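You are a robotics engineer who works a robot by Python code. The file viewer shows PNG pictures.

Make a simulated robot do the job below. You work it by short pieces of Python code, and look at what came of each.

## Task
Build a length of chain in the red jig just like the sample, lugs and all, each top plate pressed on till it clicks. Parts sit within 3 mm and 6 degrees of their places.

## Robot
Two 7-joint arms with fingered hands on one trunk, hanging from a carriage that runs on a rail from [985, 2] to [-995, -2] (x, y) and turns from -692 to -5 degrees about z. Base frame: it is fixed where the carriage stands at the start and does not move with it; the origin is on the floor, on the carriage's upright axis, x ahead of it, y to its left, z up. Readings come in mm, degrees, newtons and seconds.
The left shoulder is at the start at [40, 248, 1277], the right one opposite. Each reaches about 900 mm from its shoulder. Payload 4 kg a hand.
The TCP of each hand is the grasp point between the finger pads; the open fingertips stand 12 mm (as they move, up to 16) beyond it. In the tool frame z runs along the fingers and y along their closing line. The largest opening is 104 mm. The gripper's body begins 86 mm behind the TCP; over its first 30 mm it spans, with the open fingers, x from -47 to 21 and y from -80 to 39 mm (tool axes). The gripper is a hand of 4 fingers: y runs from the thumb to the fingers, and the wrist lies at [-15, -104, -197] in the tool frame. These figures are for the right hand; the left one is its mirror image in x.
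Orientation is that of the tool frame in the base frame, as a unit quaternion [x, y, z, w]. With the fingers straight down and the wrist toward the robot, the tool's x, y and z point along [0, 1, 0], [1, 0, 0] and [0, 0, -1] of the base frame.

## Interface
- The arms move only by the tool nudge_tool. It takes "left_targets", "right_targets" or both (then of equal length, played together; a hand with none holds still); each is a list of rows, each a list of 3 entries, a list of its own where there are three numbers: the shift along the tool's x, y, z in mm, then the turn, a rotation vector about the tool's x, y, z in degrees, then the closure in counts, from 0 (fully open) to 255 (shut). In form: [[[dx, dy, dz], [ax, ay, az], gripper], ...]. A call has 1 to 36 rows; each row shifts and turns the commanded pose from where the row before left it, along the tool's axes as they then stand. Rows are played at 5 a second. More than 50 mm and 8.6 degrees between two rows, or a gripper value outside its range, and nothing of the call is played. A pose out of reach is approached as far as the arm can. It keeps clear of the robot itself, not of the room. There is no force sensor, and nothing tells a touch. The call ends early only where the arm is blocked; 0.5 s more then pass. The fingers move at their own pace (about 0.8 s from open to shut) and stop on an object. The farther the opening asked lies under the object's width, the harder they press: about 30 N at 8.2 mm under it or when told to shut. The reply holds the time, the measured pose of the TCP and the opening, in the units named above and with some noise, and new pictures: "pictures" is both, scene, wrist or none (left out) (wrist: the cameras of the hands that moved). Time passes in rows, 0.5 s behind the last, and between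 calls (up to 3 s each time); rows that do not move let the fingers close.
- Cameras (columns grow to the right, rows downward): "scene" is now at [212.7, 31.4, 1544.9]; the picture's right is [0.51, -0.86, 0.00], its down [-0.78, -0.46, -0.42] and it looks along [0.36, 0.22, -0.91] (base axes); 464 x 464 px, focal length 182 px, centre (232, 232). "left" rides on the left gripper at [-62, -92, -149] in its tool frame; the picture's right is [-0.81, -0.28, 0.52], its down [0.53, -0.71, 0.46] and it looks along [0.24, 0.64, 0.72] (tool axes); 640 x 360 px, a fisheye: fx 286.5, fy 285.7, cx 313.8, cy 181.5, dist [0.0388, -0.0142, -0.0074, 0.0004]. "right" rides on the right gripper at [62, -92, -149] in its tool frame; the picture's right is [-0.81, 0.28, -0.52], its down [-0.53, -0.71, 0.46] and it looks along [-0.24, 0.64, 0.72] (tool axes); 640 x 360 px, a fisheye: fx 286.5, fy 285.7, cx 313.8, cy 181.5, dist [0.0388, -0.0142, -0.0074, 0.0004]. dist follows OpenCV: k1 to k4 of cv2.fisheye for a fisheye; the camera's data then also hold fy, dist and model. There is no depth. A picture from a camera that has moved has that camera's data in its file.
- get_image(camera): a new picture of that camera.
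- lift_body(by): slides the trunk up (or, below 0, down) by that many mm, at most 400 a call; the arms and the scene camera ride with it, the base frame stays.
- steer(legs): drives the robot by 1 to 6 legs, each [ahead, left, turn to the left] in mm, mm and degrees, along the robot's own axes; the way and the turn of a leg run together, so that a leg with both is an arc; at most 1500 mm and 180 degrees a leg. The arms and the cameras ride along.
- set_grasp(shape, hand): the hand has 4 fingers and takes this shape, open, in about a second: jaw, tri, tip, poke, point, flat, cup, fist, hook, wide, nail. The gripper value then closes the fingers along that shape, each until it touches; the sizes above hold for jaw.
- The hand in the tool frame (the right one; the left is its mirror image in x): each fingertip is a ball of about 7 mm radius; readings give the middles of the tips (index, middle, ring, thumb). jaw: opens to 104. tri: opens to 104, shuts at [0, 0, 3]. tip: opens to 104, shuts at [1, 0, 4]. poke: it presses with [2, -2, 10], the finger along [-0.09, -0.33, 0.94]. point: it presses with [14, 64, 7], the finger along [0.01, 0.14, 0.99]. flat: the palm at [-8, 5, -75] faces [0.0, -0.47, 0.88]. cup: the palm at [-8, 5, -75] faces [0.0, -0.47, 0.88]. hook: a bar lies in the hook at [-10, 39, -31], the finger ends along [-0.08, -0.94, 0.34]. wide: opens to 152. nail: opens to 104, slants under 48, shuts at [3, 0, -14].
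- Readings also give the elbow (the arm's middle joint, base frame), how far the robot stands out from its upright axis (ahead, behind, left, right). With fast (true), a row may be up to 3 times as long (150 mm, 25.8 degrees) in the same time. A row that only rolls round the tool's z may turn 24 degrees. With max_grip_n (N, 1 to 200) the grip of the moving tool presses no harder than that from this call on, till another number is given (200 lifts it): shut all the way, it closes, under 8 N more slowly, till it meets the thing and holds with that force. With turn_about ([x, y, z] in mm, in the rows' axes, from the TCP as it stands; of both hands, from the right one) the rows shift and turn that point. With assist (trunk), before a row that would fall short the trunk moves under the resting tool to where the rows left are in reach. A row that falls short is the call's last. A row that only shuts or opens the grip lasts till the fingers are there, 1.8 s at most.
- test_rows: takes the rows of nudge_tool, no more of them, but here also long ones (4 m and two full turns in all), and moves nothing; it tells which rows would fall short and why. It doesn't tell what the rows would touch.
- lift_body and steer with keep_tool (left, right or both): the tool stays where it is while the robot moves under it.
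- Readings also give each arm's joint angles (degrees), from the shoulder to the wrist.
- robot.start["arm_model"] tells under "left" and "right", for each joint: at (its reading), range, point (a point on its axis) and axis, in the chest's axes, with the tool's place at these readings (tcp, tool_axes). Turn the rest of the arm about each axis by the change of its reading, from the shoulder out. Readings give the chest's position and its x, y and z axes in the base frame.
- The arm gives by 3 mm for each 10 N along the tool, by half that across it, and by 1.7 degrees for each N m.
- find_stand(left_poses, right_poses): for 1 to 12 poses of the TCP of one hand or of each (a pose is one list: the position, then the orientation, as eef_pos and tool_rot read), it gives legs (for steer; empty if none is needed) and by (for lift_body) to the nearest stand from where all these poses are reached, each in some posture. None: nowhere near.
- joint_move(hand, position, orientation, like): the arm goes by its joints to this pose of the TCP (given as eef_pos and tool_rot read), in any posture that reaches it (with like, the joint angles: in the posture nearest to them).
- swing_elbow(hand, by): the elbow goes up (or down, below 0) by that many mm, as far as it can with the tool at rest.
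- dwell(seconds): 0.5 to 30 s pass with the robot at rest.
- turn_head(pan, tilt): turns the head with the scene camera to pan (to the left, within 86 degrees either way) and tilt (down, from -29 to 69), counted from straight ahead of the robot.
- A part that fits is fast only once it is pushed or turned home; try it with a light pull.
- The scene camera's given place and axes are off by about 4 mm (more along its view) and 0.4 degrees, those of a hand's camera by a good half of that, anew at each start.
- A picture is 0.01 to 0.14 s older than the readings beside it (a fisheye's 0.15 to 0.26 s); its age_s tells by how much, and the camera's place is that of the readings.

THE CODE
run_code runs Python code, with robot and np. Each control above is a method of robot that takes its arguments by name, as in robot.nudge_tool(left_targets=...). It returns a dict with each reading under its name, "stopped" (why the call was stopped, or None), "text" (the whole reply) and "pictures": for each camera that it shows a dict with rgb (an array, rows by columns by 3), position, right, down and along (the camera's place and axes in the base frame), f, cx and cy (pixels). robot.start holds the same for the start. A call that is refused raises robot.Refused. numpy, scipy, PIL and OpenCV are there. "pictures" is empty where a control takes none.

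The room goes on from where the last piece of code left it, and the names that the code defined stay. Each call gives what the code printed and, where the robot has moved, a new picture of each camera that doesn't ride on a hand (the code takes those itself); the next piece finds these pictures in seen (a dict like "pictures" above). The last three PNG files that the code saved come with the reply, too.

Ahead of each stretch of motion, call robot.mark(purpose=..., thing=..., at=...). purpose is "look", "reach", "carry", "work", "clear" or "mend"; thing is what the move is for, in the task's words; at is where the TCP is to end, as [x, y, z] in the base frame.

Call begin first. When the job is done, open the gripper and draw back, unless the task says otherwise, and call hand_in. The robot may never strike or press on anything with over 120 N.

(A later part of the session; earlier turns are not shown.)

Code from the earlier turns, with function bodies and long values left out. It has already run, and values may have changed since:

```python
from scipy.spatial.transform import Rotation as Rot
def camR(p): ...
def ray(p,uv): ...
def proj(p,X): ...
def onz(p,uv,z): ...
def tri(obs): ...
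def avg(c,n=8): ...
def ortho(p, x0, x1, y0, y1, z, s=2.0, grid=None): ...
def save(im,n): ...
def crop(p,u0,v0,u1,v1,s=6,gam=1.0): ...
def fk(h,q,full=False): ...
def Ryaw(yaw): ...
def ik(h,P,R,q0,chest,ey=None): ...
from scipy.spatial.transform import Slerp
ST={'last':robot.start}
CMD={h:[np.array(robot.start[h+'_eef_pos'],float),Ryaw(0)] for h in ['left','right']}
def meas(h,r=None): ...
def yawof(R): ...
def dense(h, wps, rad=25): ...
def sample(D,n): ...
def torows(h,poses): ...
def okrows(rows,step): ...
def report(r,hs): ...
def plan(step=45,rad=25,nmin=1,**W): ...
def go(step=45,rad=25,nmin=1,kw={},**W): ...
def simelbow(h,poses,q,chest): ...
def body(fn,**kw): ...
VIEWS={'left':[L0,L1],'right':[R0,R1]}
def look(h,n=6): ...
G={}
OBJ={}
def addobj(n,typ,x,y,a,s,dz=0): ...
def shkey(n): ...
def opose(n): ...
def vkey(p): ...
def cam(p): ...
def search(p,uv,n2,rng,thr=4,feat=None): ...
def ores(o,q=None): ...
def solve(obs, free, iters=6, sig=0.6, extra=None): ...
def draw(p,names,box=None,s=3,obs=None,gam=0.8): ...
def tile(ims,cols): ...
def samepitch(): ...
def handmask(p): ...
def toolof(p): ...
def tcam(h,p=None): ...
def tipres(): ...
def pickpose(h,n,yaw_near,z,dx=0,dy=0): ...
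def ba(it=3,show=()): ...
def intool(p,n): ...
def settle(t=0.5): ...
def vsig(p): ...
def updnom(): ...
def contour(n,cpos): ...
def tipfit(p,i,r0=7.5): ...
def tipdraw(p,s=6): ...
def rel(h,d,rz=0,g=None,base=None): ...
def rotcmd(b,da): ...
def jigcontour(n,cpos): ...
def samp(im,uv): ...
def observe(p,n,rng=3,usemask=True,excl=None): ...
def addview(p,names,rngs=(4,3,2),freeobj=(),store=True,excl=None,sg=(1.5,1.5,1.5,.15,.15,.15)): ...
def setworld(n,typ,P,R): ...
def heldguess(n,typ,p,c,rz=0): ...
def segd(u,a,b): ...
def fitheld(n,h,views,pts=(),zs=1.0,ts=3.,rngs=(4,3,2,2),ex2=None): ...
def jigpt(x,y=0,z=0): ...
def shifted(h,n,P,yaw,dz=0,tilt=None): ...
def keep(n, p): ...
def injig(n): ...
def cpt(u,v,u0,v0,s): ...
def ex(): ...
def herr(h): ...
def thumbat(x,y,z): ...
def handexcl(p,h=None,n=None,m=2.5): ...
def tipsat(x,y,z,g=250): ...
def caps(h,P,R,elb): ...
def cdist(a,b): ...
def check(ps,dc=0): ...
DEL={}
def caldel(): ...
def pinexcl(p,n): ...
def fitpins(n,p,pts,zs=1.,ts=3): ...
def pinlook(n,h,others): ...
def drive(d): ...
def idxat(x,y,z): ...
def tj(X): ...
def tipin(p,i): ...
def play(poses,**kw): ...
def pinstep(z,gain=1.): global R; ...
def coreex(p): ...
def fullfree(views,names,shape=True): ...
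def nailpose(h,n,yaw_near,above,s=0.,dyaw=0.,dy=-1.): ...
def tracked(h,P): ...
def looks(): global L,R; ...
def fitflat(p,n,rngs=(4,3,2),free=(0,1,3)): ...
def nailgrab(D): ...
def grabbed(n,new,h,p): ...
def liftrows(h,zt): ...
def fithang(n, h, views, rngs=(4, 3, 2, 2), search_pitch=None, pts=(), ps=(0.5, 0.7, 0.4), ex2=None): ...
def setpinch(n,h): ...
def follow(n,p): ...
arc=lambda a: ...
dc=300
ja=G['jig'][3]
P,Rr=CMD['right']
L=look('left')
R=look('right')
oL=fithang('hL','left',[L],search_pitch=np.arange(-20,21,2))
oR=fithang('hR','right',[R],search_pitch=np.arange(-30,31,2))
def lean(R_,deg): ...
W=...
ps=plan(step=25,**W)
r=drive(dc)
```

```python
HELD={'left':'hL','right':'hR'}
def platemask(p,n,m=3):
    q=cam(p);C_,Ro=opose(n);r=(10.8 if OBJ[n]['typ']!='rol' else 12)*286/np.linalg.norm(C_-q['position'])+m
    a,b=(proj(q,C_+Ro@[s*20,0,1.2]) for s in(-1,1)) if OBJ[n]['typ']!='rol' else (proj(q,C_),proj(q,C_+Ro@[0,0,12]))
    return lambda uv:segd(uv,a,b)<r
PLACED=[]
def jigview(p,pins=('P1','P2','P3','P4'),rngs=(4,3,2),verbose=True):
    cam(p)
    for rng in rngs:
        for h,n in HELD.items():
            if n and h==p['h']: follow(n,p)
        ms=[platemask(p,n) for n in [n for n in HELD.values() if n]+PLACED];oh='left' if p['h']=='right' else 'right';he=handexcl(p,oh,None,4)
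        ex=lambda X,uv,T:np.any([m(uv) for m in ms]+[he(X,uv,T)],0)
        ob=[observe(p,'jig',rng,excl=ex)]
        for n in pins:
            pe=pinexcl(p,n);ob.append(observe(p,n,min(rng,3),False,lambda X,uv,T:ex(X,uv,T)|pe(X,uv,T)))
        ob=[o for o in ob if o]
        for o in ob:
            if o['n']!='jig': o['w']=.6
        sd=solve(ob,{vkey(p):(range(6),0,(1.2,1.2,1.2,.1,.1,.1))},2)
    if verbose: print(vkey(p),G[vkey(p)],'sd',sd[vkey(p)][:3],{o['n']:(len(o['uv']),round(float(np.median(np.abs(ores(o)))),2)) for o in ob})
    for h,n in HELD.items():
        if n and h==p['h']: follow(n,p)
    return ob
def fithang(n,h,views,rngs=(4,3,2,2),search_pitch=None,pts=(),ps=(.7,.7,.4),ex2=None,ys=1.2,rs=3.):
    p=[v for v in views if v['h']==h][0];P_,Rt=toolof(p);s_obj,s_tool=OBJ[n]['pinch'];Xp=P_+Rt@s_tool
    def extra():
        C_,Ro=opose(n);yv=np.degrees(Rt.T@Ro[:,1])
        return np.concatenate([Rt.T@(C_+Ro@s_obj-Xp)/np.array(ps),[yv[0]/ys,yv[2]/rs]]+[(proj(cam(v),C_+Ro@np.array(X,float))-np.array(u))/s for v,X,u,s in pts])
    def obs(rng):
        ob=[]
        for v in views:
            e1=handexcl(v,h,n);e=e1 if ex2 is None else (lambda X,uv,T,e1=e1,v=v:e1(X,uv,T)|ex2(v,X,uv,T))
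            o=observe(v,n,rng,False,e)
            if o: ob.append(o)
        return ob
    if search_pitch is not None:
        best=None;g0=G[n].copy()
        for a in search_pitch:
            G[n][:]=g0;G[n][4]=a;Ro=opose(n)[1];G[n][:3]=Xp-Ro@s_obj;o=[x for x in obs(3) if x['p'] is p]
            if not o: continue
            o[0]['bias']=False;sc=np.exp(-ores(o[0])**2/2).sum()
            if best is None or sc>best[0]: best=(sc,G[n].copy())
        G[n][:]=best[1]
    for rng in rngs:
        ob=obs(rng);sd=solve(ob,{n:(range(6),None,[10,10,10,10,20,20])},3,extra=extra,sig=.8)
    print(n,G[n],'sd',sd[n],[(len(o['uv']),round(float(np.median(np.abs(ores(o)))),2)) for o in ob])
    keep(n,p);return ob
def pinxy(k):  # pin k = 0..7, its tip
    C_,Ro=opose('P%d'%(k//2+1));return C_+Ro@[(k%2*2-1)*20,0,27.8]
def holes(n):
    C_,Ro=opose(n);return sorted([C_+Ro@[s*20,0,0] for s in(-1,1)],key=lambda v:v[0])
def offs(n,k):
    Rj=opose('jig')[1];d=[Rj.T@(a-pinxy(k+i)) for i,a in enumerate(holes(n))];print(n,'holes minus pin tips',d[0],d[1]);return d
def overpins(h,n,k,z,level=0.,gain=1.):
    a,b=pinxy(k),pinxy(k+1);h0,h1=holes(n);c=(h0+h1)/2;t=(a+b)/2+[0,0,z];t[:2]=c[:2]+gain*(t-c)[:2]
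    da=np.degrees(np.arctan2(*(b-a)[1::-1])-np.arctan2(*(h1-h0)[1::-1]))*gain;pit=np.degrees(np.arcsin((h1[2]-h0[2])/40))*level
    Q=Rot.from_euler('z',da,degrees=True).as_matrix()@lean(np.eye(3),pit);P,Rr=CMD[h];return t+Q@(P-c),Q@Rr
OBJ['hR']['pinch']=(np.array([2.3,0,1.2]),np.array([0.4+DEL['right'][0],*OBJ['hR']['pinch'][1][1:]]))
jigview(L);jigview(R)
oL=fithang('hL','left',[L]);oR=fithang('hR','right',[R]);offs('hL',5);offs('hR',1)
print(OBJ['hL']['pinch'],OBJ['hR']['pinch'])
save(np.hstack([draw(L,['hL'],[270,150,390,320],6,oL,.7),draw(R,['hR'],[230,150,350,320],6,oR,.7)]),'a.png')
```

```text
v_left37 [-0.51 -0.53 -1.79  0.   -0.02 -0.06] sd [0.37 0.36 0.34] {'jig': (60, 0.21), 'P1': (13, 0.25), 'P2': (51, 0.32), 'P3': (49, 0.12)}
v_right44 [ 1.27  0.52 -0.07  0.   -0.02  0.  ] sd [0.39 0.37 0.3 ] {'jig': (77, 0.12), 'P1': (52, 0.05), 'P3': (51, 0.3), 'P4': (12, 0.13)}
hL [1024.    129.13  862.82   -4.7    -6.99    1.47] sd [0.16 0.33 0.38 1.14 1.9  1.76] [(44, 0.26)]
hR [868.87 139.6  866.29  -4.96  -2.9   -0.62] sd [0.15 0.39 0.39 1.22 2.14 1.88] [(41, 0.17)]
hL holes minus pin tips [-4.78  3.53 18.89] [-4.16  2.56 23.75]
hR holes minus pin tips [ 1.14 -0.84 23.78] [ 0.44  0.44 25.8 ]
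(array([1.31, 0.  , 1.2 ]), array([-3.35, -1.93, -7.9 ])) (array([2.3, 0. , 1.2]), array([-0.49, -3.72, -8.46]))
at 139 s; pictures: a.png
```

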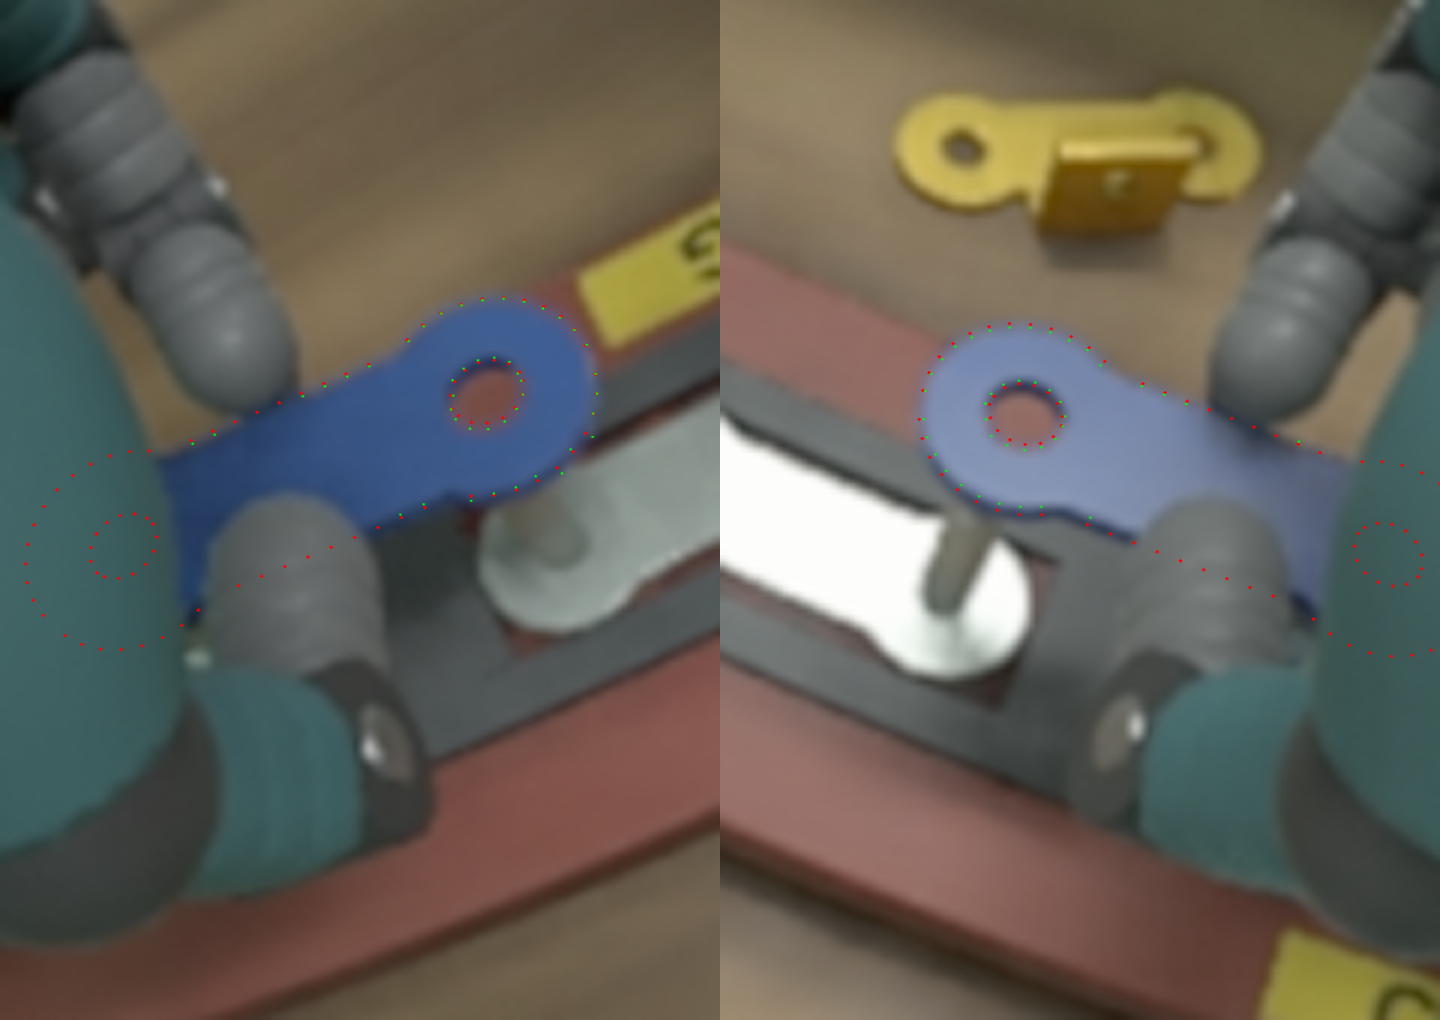

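```python
def refitpins(views,names):
    for it in range(2):
        ob=[]
        for p in views: ob+=jigview(p,names,rngs=(2,),verbose=False)
        F={vkey(p):(range(6),0,(1.2,1.2,1.2,.1,.1,.1)) for p in views}
        for n in names: F[n]=([0,1,3],None,[.5,.5,1])
        solve(ob,F,3)
    for n in names: print(n,injig(n)[0][:2],round(injig(n)[1],2))
refitpins([L,R],['P1','P2','P3','P4'])
follow('hL',L);follow('hR',R);offs('hL',5);offs('hR',1)
Pl,Rl=overpins('left','hL',5,5,.6);Pr,Rr=overpins('right','hR',1,4.5,0)
robot.mark(purpose='carry',thing='blue inner plates',at=[float(v) for v in Pl])
r=go(step=9,rad=4,left=[(Pl+[0,0,6],Rl,255),(Pl,Rl,255)],right=[(Pr+[0,0,6],Rr,255),(Pr,Rr,255)])
def inspect(K,box=None,s=9,fit=True):
    looks();ims=[]
    for h,p in(('left',L),('right',R)): jigview(p)
    for h,p in(('left',L),('right',R)):
        if h not in K: continue
        n=HELD[h];k=K[h]
        o=fithang(n,h,[p]) if fit else None;offs(n,k)
        b=[305,175,385,265] if h=='left' else [240,180,320,270]
        ims.append(draw(p,[n,'P%d'%(k//2+1)],b,s,None,.7))
    save(tile(ims,2),'a.png')
inspect({'left':5,'right':1})
```

```text
P1 [-120.76    0.74] 0.08
P2 [-40.94  -0.93] -0.14
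P3 [40.67  0.15] 0.34
P4 [119.98   0.62] -0.89
hL holes minus pin tips [-4.84  3.33 19.21] [-4.43  3.02 24.05]
hR holes minus pin tips [ 1.11 -0.8  23.76] [ 1.24  1.   25.79]
left t 140.8 pos [1030.2  123.2  840.3] err [ 1.44 -3.22  1.28] yaw -93.6 rerr [0.01 0.29 0.75] gap 10.9 elb [763.5, 336.2, 1110.2] q [37.4, 18.6, -42.8, 58.6, 75.9, -79.7, -74.7]
right t 140.8 pos [867.4 142.5 839.7] err [ 0.65 -2.63  4.28] yaw 82.6 rerr [-0.16  0.1  -0.03] gap 11.0 elb [828.8, -281.3, 1166.8] q [57.0, 12.0, -100.9, 80.7, 85.0, -35.1, -16.0]
v_left38 [ 0.94 -1.53  0.33 -0.04  0.    0.01] sd [0.35 0.33 0.28] {'jig': (66, 0.13), 'P1': (10, 0.71), 'P2': (52, 0.13), 'P3': (44, 0.19)}
v_right45 [-0.37 -0.77  0.46 -0.02 -0.03  0.08] sd [0.39 0.37 0.33] {'jig': (62, 0.1), 'P1': (43, 0.09), 'P3': (30, 0.13)}
hL [1027.97  125.42  846.36   -4.16   -3.63    0.99] sd [0.16 0.35 0.39 1.15 2.05 1.82] [(43, 0.22)]
hL holes minus pin tips [-0.58 -0.38  3.59] [ 0.03 -0.34  6.13]
hR [866.77 137.67 847.07  -7.79  -3.88   0.5 ] sd [0.17 0.4  0.39 1.27 2.23 2.03] [(41, 0.34)]
hR holes minus pin tips [-0.76 -1.94  4.22] [-0.72 -2.12  6.93]
at 141 s; pictures: scene, a.png
```

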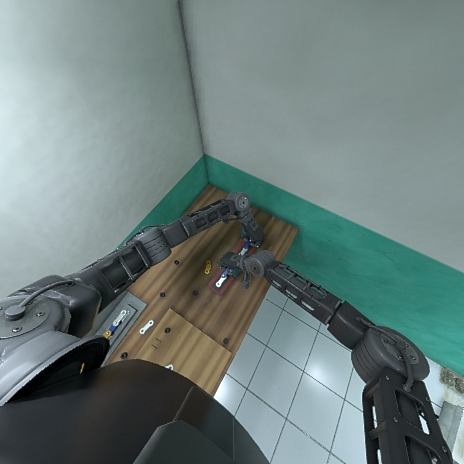

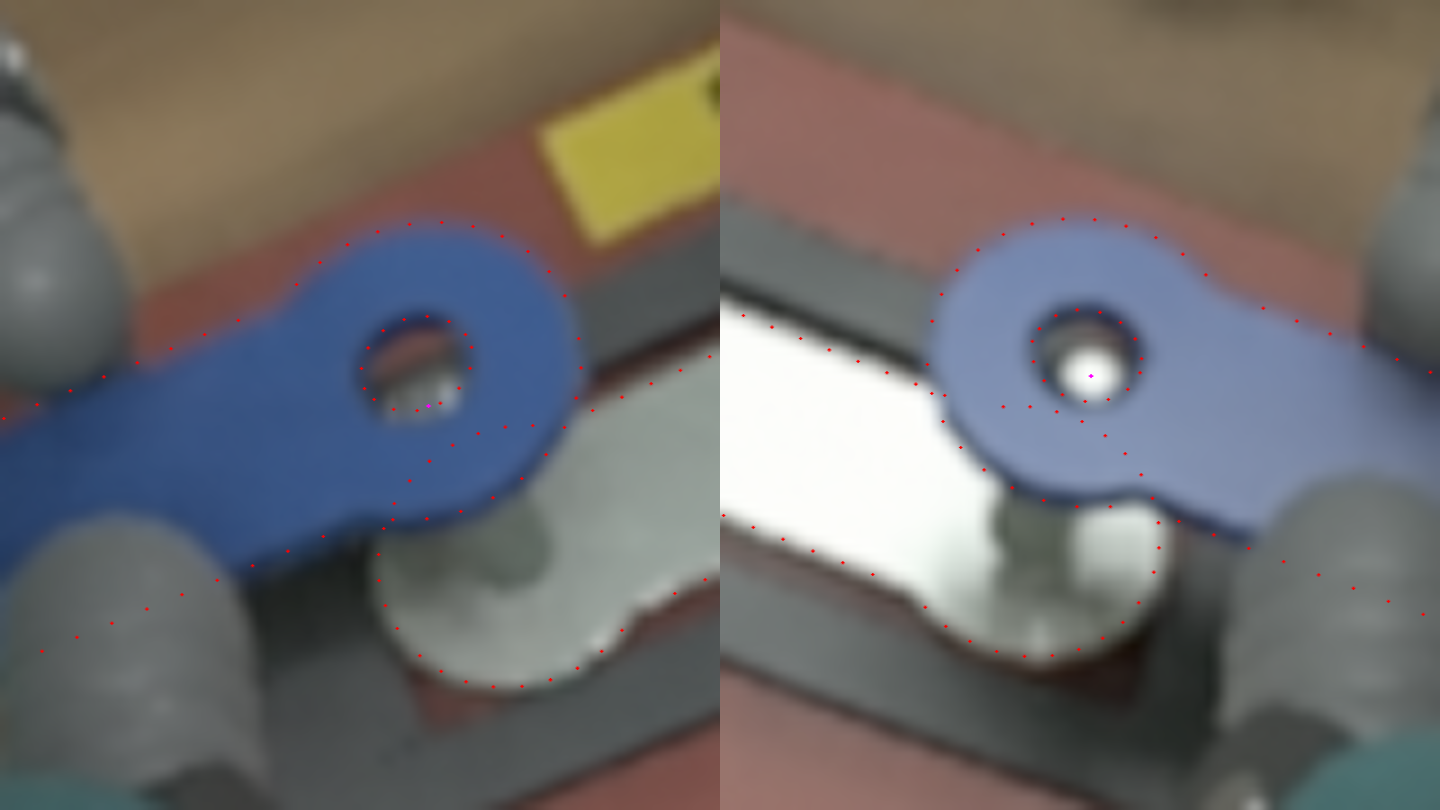

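```python
Pl,Rl=overpins('left','hL',5,-4);Pr,Rr=overpins('right','hR',1,3,0)
r=play({'left':[(Pl+[0,0,z],Rl,255) for z in(7,4.5,2,0)],'right':[(Pr+[0,0,z],Rr,255) for z in(1.5,1,.5,0)]})
inspect({'left':5,'right':1})
```

```text
left t 142.4 pos [1029.5  123.4  829.8] err [ 0.44 -3.35 -0.36] yaw -93.6 rerr [0.01 0.29 0.78] gap 10.8 elb [763.3, 332.4, 1110.8] q [37.5, 17.8, -42.9, 56.5, 75.8, -79.0, -76.0]
right t 142.4 pos [868.9 144.2 837.7] err [ 1.26 -2.88  4.85] yaw 82.6 rerr [-0.16  0.1  -0.29] gap 11.1 elb [829.1, -275.0, 1165.6] q [56.6, 11.3, -100.8, 79.8, 84.9, -35.1, -16.2]
v_left39 [ 0.44 -1.31 -0.06 -0.02  0.02  0.01] sd [0.34 0.31 0.28] {'jig': (69, 0.12), 'P2': (51, 0.13), 'P3': (43, 0.63)}
v_right46 [ 0.09 -0.31 -0.08 -0.03 -0.07  0.13] sd [0.38 0.36 0.34] {'jig': (63, 0.12), 'P1': (44, 0.38), 'P3': (32, 0.21)}
hL [1028.59  125.38  837.4    -5.08  -12.99    4.2 ] sd [0.22 0.34 0.39 1.21 2.01 1.95] [(43, 0.39)]
hL holes minus pin tips [ 0.52 -0.04 -8.59] [ 0.19 -0.65  0.4 ]
hR [866.66 141.56 844.25  -7.72  -4.69  -0.87] sd [0.18 0.39 0.39 1.26 2.22 2.02] [(42, 0.37)]
hR holes minus pin tips [-1.2   1.9   1.11] [-1.2   1.77  4.38]
at 143 s; pictures: scene, a.png
```

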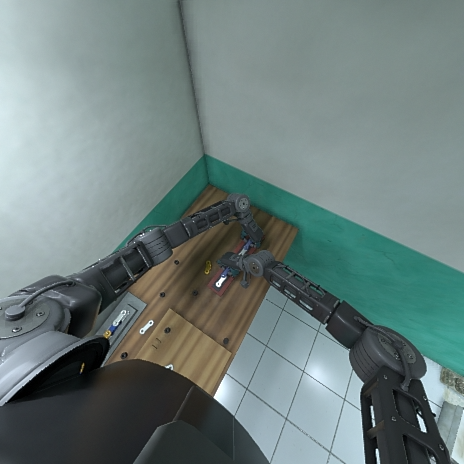

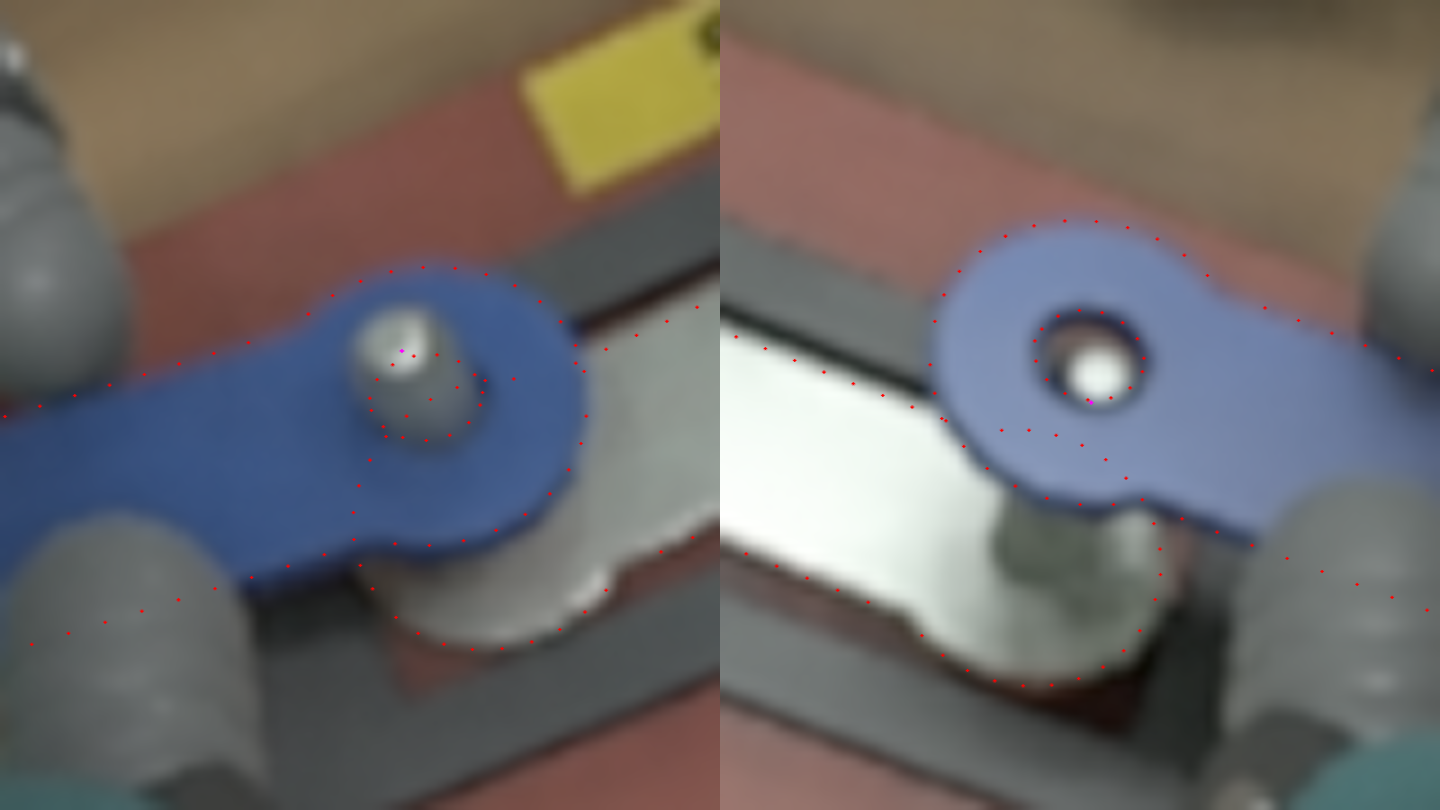

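```python
Rp=VIEWS['right'][-2];Lp=VIEWS['left'][-2]
for p in(Rp,R,Lp,L):
    jigview(p,pins=(),rngs=(2,2));print(tj(toolof(p)[0]))
follow('hL',L);follow('hR',R)
save(tile([draw(Rp,['jig','P1'],[170,170,330,300],5,None,.7),draw(R,['jig','P1'],[170,170,330,300],5,None,.7),draw(Rp,['jig','P3','P4','hL'],[380,260,540,360],5,None,.6),draw(R,['jig','P3','P4','hL'],[380,260,540,360],5,None,.6)],2),'a.png')
save(tile([draw(Lp,['P2','P1'],[420,80,620,220],4,None,.6),draw(L,['P2','P1'],[420,80,620,220],4,None,.6),crop(Lp,250,190,450,330,4,.6),crop(L,250,190,450,330,4,.6)],2),'b.png')
```

```text
v_right45 [-0.34 -0.76  0.5  -0.02 -0.04  0.09] sd [0.4  0.39 0.38] {'jig': (61, 0.08)}
[-81.08   0.82  26.4 ]
v_right46 [ 0.2  -0.43  0.35 -0.01 -0.05  0.09] sd [0.4  0.39 0.4 ] {'jig': (62, 0.08)}
[-81.58   4.31  24.02]
v_left38 [ 0.8  -1.54  0.53 -0.04 -0.01 -0.02] sd [0.37 0.33 0.32] {'jig': (67, 0.1)}
[83.13 -2.54 25.92]
v_left39 [ 0.34 -1.32  0.07 -0.03  0.02 -0.  ] sd [0.36 0.31 0.3 ] {'jig': (69, 0.08)}
[83.5 -2.9 17.2]
at 143 s; pictures: a.png, b.png
```

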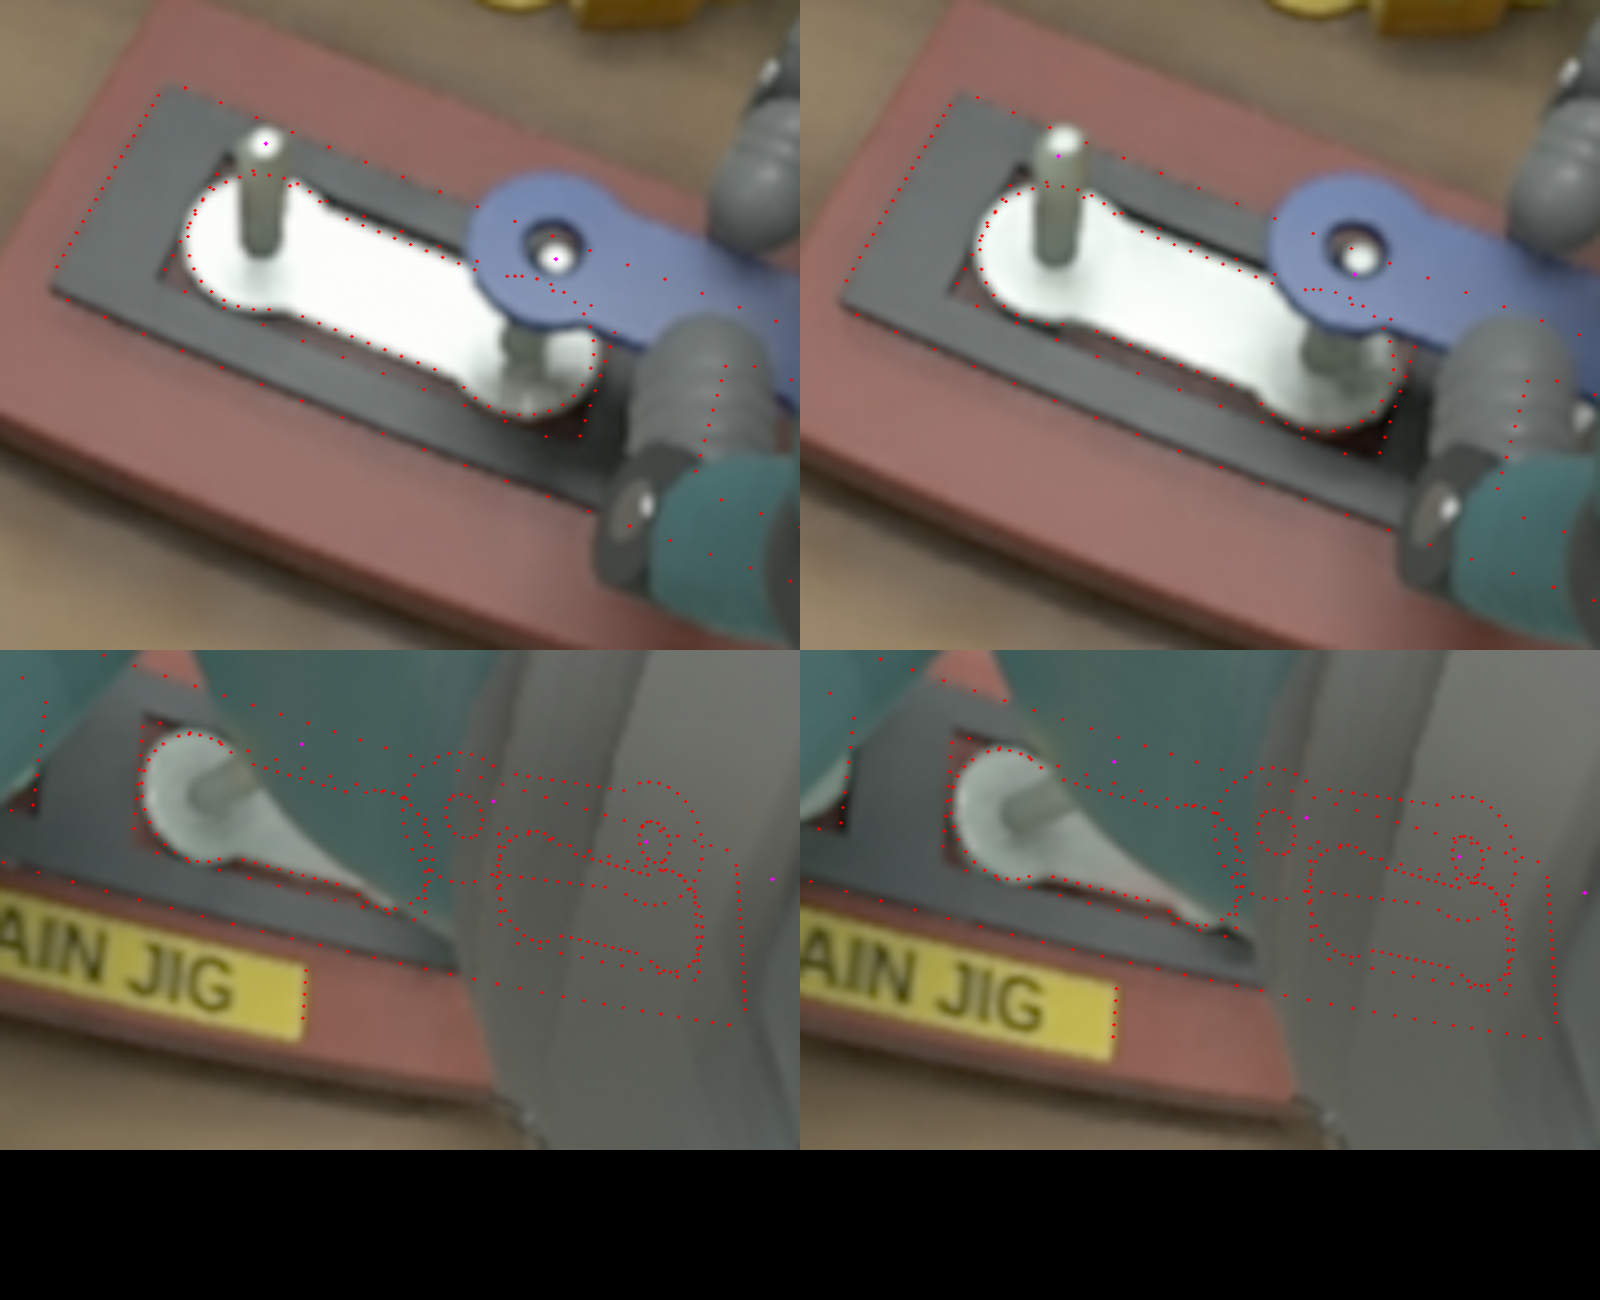

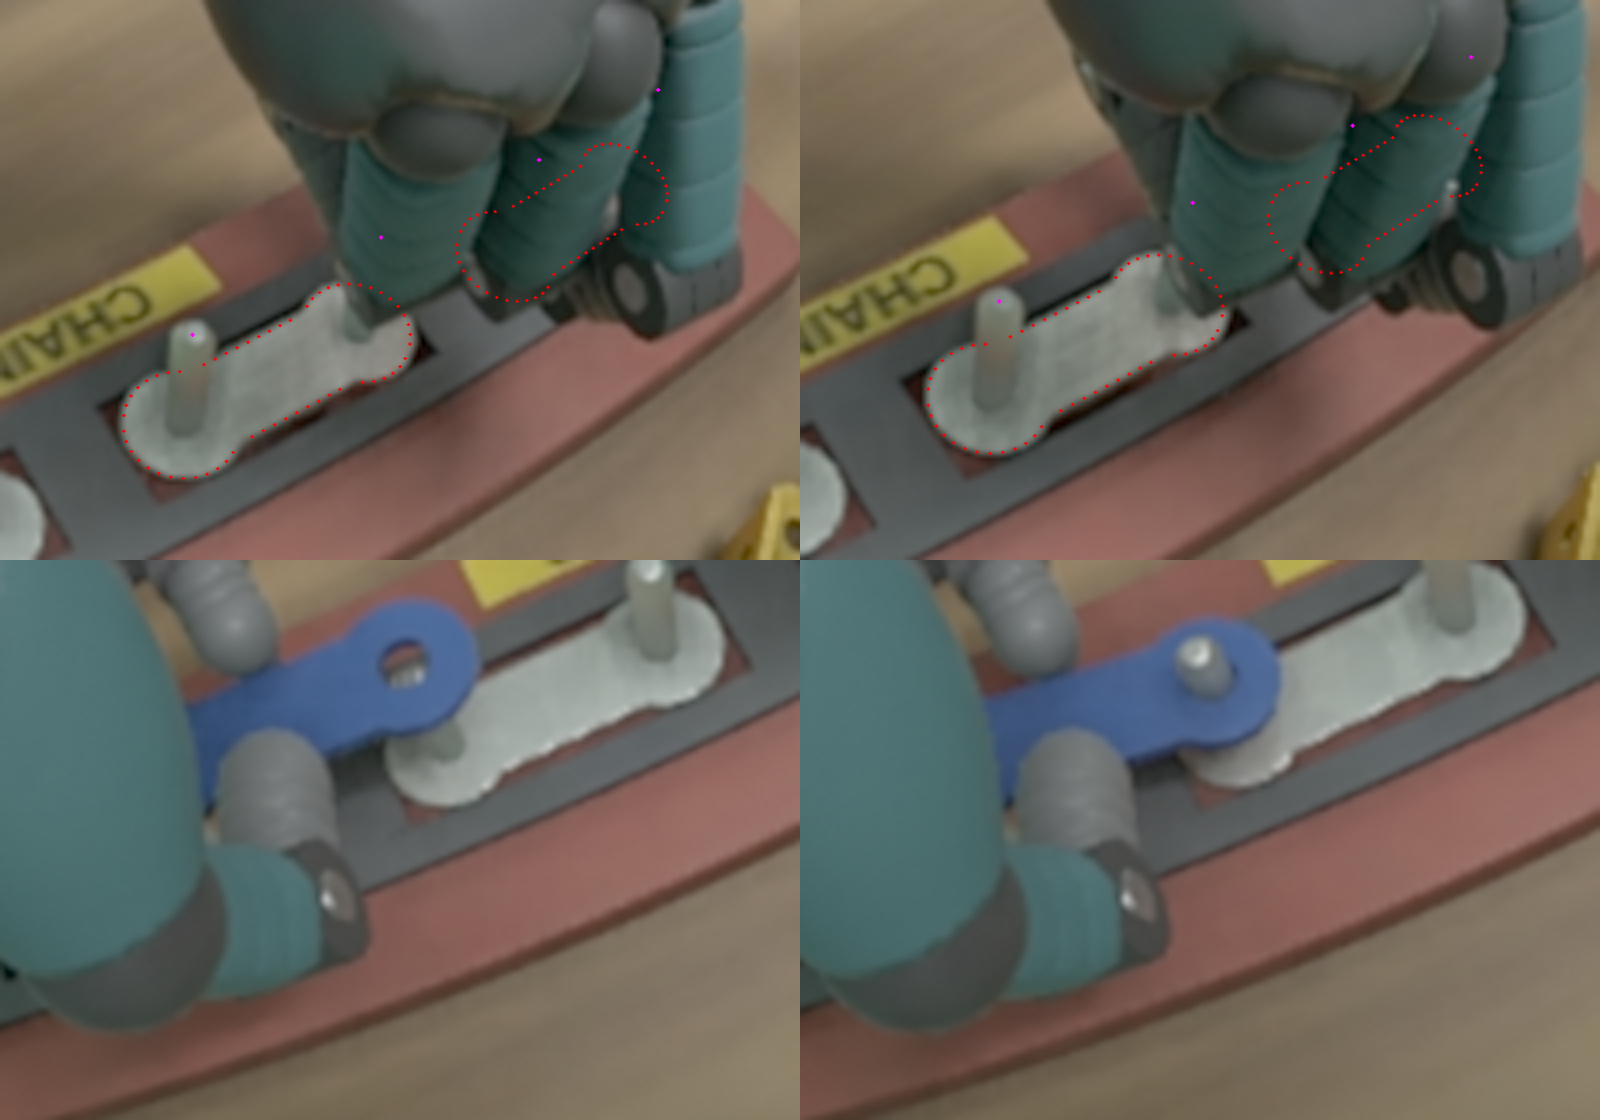

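```python
def fithang(n,h,views,rngs=(4,3,2,2),search_pitch=None,pts=(),ps=(.7,.7,.6),ex2=None,ys=1.2,rs=3.,cons=None,k=None):
    p=[v for v in views if v['h']==h][0];P_,Rt=toolof(p);s_obj,s_tool=OBJ[n]['pinch'];Xp=P_+Rt@s_tool
    def extra():
        C_,Ro=opose(n);yv=np.degrees(Rt.T@Ro[:,1])
        return np.concatenate([Rt.T@(C_+Ro@s_obj-Xp)/np.array(ps),[yv[0]/ys,yv[2]/rs],cons() if cons else []]+[(proj(cam(v),C_+Ro@np.array(X,float))-np.array(u))/s for v,X,u,s in pts])
    def obs(rng):
        ob=[]
        for v in views:
            e1=handexcl(v,h,n);q=cam(v);E=[e1]
            if ex2: E.append(lambda X,uv,T,v=v:ex2(v,X,uv,T))
            if k is not None:
                for i,a in enumerate(holes(n)):
                    t=pinxy(k+i)
                    if a[2]<t[2]-1: E.append(lambda X,uv,T,a=a,t=t,q=q:segd(uv,proj(q,t),proj(q,[t[0],t[1],min(a[2]+2.5,t[2])]))<3.3*286/np.linalg.norm(t-q['position'])+2.5)
            o=observe(v,n,rng,False,lambda X,uv,T:np.any([e(X,uv,T) for e in E],0))
            if o: ob.append(o)
        return ob
    if search_pitch is not None:
        best=None;g0=G[n].copy()
        for a in search_pitch:
            G[n][:]=g0;G[n][4]=a;Ro=opose(n)[1];G[n][:3]=Xp-Ro@s_obj;o=[x for x in obs(3) if x['p'] is p]
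            if not o: continue
            o[0]['bias']=False;sc=np.exp(-ores(o[0])**2/2).sum()
            if best is None or sc>best[0]: best=(sc,G[n].copy())
        G[n][:]=best[1]
    for rng in rngs:
        ob=obs(rng);sd=solve(ob,{n:(range(6),None,[10,10,10,10,20,20])},3,extra=extra,sig=.8)
    C_,Ro=opose(n)
    print(n,G[n],'sd',sd[n],[(len(o['uv']),round(float(np.median(np.abs(ores(o)))),2)) for o in ob],'pinch now',Rt.T@(C_+Ro@s_obj-P_),'y axis',np.degrees(Rt.T@Ro[:,1])[[0,2]])
    keep(n,p);return ob
refitpins([L],['P3'])
oL=fithang('hL','left',[L],k=5);offs('hL',5)
oL=fithang('hL','left',[L],k=5,cons=lambda:np.array([(holes('hL')[1][2]-pinxy(6)[2]+.8)/.5]));offs('hL',5)
oR=fithang('hR','right',[R],cons=lambda:np.array([(holes('hR')[0][2]-pinxy(1)[2]+1.4)/.4]));offs('hR',1)
save(tile([draw(L,['hL','P3','P4'],[260,175,385,275],7,oL,.7),draw(R,['hR','P1','P2'],[240,180,365,280],7,oR,.7)],2),'a.png')
```

```text
P3 [40.05 -0.91] 1.45
hL [1028.21  125.29  837.21   -4.52  -13.92    1.82] sd [0.32 0.38 0.55 1.32 2.26 2.4 ] [(28, 0.2)] pinch now [-3.52 -3.09 -7.33] y axis [ 0.16 -1.76]
hL holes minus pin tips [ 0.85  0.31 -9.1 ] [-0.26 -0.58  0.53]
hL [1028.41  125.24  836.92   -5.24  -11.63    2.87] sd [0.25 0.34 0.47 1.09 1.53 2.24] [(29, 0.13)] pinch now [-3.21 -3.01 -7.04] y axis [ 0.54 -2.89]
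hL holes minus pin tips [ 0.88  0.52 -8.61] [ 0.13 -0.86 -0.55]
hR [866.45 142.03 844.01 -10.29 -10.22   2.86] sd [0.2  0.36 0.47 1.14 1.53 1.9 ] [(41, 0.34)] pinch now [ 0.68 -2.3  -7.97] y axis [-1.55 -3.52]
hR holes minus pin tips [-1.15  3.22 -1.04] [-1.76  1.35  6.06]
at 143 s; pictures: a.png
```

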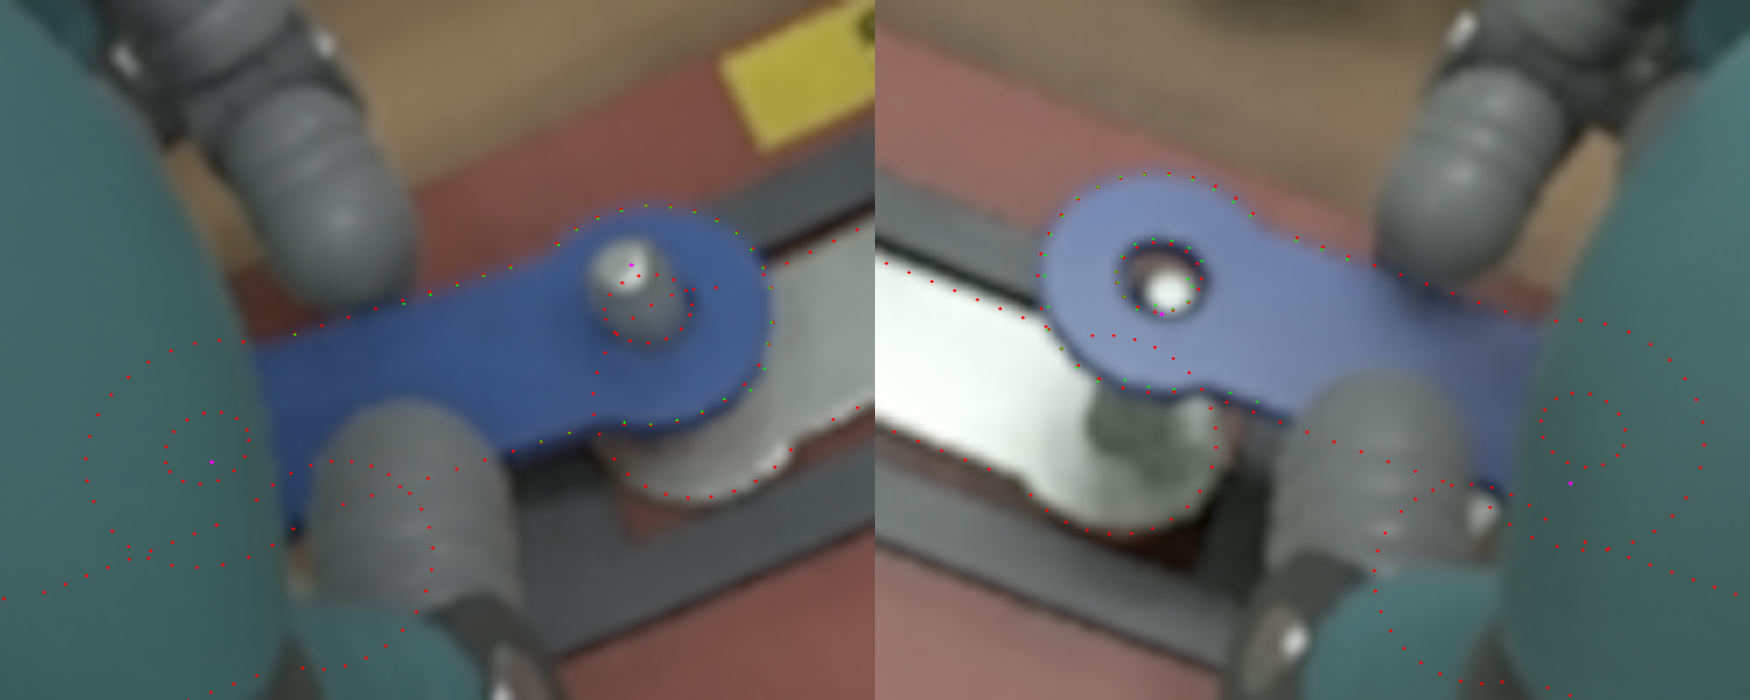

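```python
PS=(.7,.25,2.)
OBJ['hR']['pinch']=(np.array([2.3,0,1.2]),np.array([0.4,-2.3,-8.0]))
oL=fithang('hL','left',[L],k=5,ps=PS,cons=lambda:np.array([(holes('hL')[1][2]-pinxy(6)[2]+.8)/.8]));offs('hL',5)
oR=fithang('hR','right',[R],ps=PS,cons=lambda:np.array([(holes('hR')[0][2]-pinxy(1)[2]+1.4)/.8]));offs('hR',1)
print([tj(pinxy(k)) for k in range(8)])
```

```text
hL [1028.01  124.22  835.21   -3.79  -15.      0.52] sd [0.3  0.24 0.55 1.34 1.83 2.45] [(29, 0.18)] pinch now [-3.32 -2.04 -5.35] y axis [-0.02 -0.43]
hL holes minus pin tips [  0.84  -1.02 -11.47] [-0.46 -1.43 -1.11]
hR [866.47 142.11 843.69  -9.49  -8.39   1.76] sd [0.19 0.22 0.61 1.01 1.82 1.88] [(42, 0.31)] pinch now [ 0.53 -2.17 -7.62] y axis [-1.3  -2.34]
hR holes minus pin tips [-1.26  3.04 -0.72] [-1.62  1.7   5.11]
[array([-140.76,    0.71,   27.8 ]), array([-100.76,    0.76,   27.8 ]), array([-60.94,  -0.88,  27.8 ]), array([-20.94,  -0.98,  27.8 ]), array([20.06, -1.41, 27.8 ]), array([60.05, -0.4 , 27.8 ]), array([99.98,  0.93, 27.8 ]), array([139.97,   0.32,  27.8 ])]
at 143 s; pictures: none, as the robot has not moved
```

```python
Pl,Rl=overpins('left','hL',5,-6.3);Pr,Rr=overpins('right','hR',1,0.,.7,.85)
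print(Pl-CMD['left'][0],Pr-CMD['right'][0])
r=play({'left':[(Pl,Rl,255)]*2,'right':[((Pr+CMD['right'][0])/2,Slerp([0,1],Rot.from_matrix([CMD['right'][1],Rr]))(.5).as_matrix(),255),(Pr,Rr,255)]})
def inspect(K,s=7,fit=True,pins=()):
    looks();ims=[]
    for h,p in(('left',L),('right',R)): jigview(p,pins);print(h,'tcp',tj(toolof(p)[0]))
    for h,p in(('left',L),('right',R)):
        if h not in K: continue
        n=HELD[h];k=K[h]
        o=fithang(n,h,[p],k=k,ps=PS) if fit else None;offs(n,k)
        b=[295,170,410,280] if h=='left' else [215,175,330,285]
        ims.append(draw(p,[n,'P%d'%(k//2+1)],b,s,None,.7))
    save(tile(ims,2),'a.png')
inspect({'left':5,'right':1})
```

```text
[-0.1   1.25 -0.01] [-0.22 -2.02 -2.21]
left t 143.8 pos [1029.3  123.7  831.8] err [ 0.34 -4.3   1.66] yaw -93.1 rerr [0.16 0.27 0.7 ] gap 10.8 elb [761.3, 333.0, 1112.2] q [37.3, 18.0, -42.7, 56.9, 75.8, -78.8, -75.6]
right t 143.8 pos [868.8 142.  834.9] err [ 1.38 -3.06  4.26] yaw 84.7 rerr [-0.08  0.01  0.1 ] gap 11.0 elb [819.3, -266.6, 1154.2] q [54.0, 9.9, -96.8, 73.7, 95.6, -40.9, -27.7]
v_left40 [ 0.49 -1.29 -0.04 -0.02  0.01 -0.01] sd [0.36 0.31 0.3 ] {'jig': (67, 0.11)}
left tcp [83.39 -1.7  16.93]
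v_right47 [-0.55 -0.56 -1.14 -0.03 -0.02  0.09] sd [0.41 0.37 0.33] {'jig': (58, 0.07)}
right tcp [-81.5    2.4   21.31]
hL [1027.99  125.38  834.87   -3.49  -13.96    1.01] sd [0.32 0.25 0.61 1.4  2.21 2.56] [(26, 0.23)] pinch now [-3.25 -2.   -5.22] y axis [ 0.03 -0.93]
hL holes minus pin tips [  0.63   0.03 -11.45] [-0.5  -0.17 -1.8 ]
hR [867.34 139.85 841.7   -4.79 -10.58  -0.93] sd [0.41 0.28 0.73 1.52 2.23 2.32] [(26, 0.16)] pinch now [ 0.77 -2.26 -8.57] y axis [0.12 0.69]
hR holes minus pin tips [-0.12 -0.75 -3.47] [-0.62  1.15  3.87]
at 144 s; pictures: scene, a.png
```

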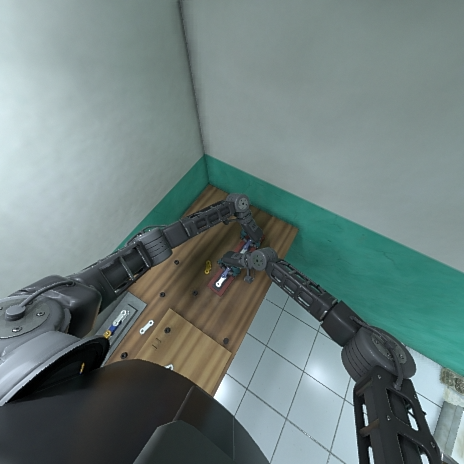

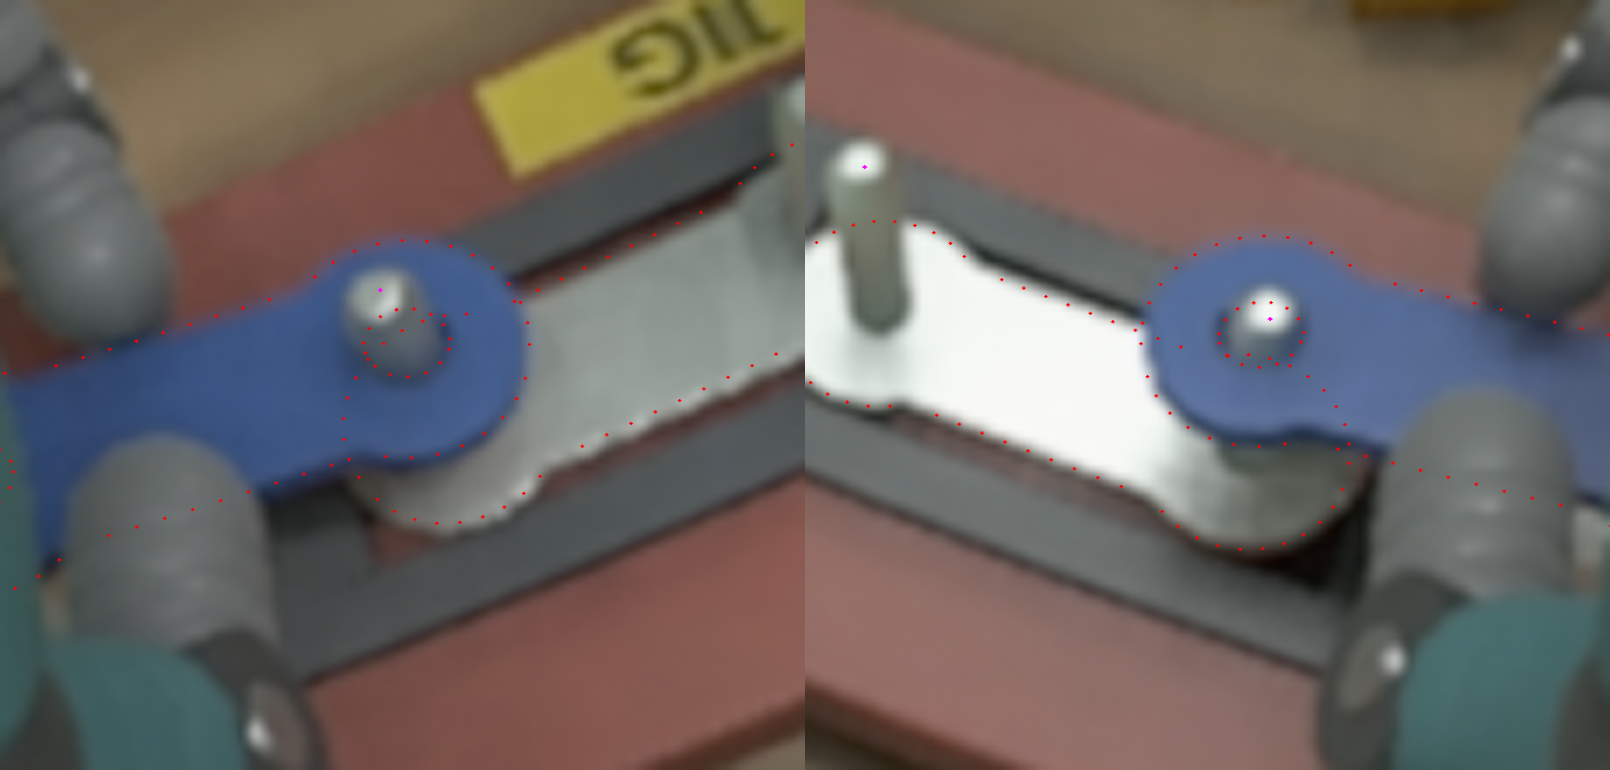

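```python
Rj=opose('jig')[1]
Pl,Rl=CMD['left'];Pl=Pl+Rj@[.3,0,0];Pr,Rr=CMD['right'];Pr=Pr+Rj@[.5,-.5,0];Rr=Rot.from_euler('z',-1,degrees=True).as_matrix()@Rr
r=play({'left':[(Pl+[0,0,-z],Rl,255) for z in(1.5,3)],'right':[(Pr+[0,0,-z],Rr,255) for z in(2.5,5.5)]})
inspect({'left':5,'right':1})
```

```text
left t 145.2 pos [1029.7  124.4  827.7] err [ 0.44 -3.57  0.56] yaw -93.1 rerr [0.16 0.27 0.7 ] gap 10.8 elb [763.3, 330.8, 1109.9] q [37.3, 17.8, -42.7, 56.2, 75.8, -78.6, -76.1]
right t 145.2 pos [868.3 140.8 828.1] err [ 0.43 -3.72  2.96] yaw 83.6 rerr [-0.04  0.01  0.05] gap 10.5 elb [819.5, -270.6, 1151.3] q [53.3, 9.8, -96.8, 73.0, 95.1, -40.1, -27.4]
v_left41 [ 0.9  -0.28  0.18 -0.01 -0.   -0.02] sd [0.36 0.32 0.31] {'jig': (60, 0.14)}
left tcp [83.53 -1.34 14.6 ]
v_right48 [ 0.74 -0.12 -0.03 -0.01 -0.03  0.01] sd [0.4  0.37 0.33] {'jig': (55, 0.06)}
right tcp [-80.65   1.95  14.58]
hL [1028.03  125.71  832.77   -3.3   -12.45    0.77] sd [0.3  0.25 0.61 1.38 2.22 2.55] [(26, 0.24)] pinch now [-3.38 -1.99 -5.4 ] y axis [-0.01 -0.71]
hL holes minus pin tips [  0.52   0.3  -13.04] [-0.37  0.23 -4.42]
hR [868.27 139.29 834.21  -5.73 -17.71  -1.26] sd [0.45 0.28 0.72 1.61 2.08 2.4 ] [(23, 0.24)] pinch now [ 0.62 -2.27 -8.07] y axis [-0.16  0.92]
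hR holes minus pin tips [  1.47  -0.91 -13.37] [-0.25  0.36 -1.2 ]
at 146 s; pictures: scene, a.png
```

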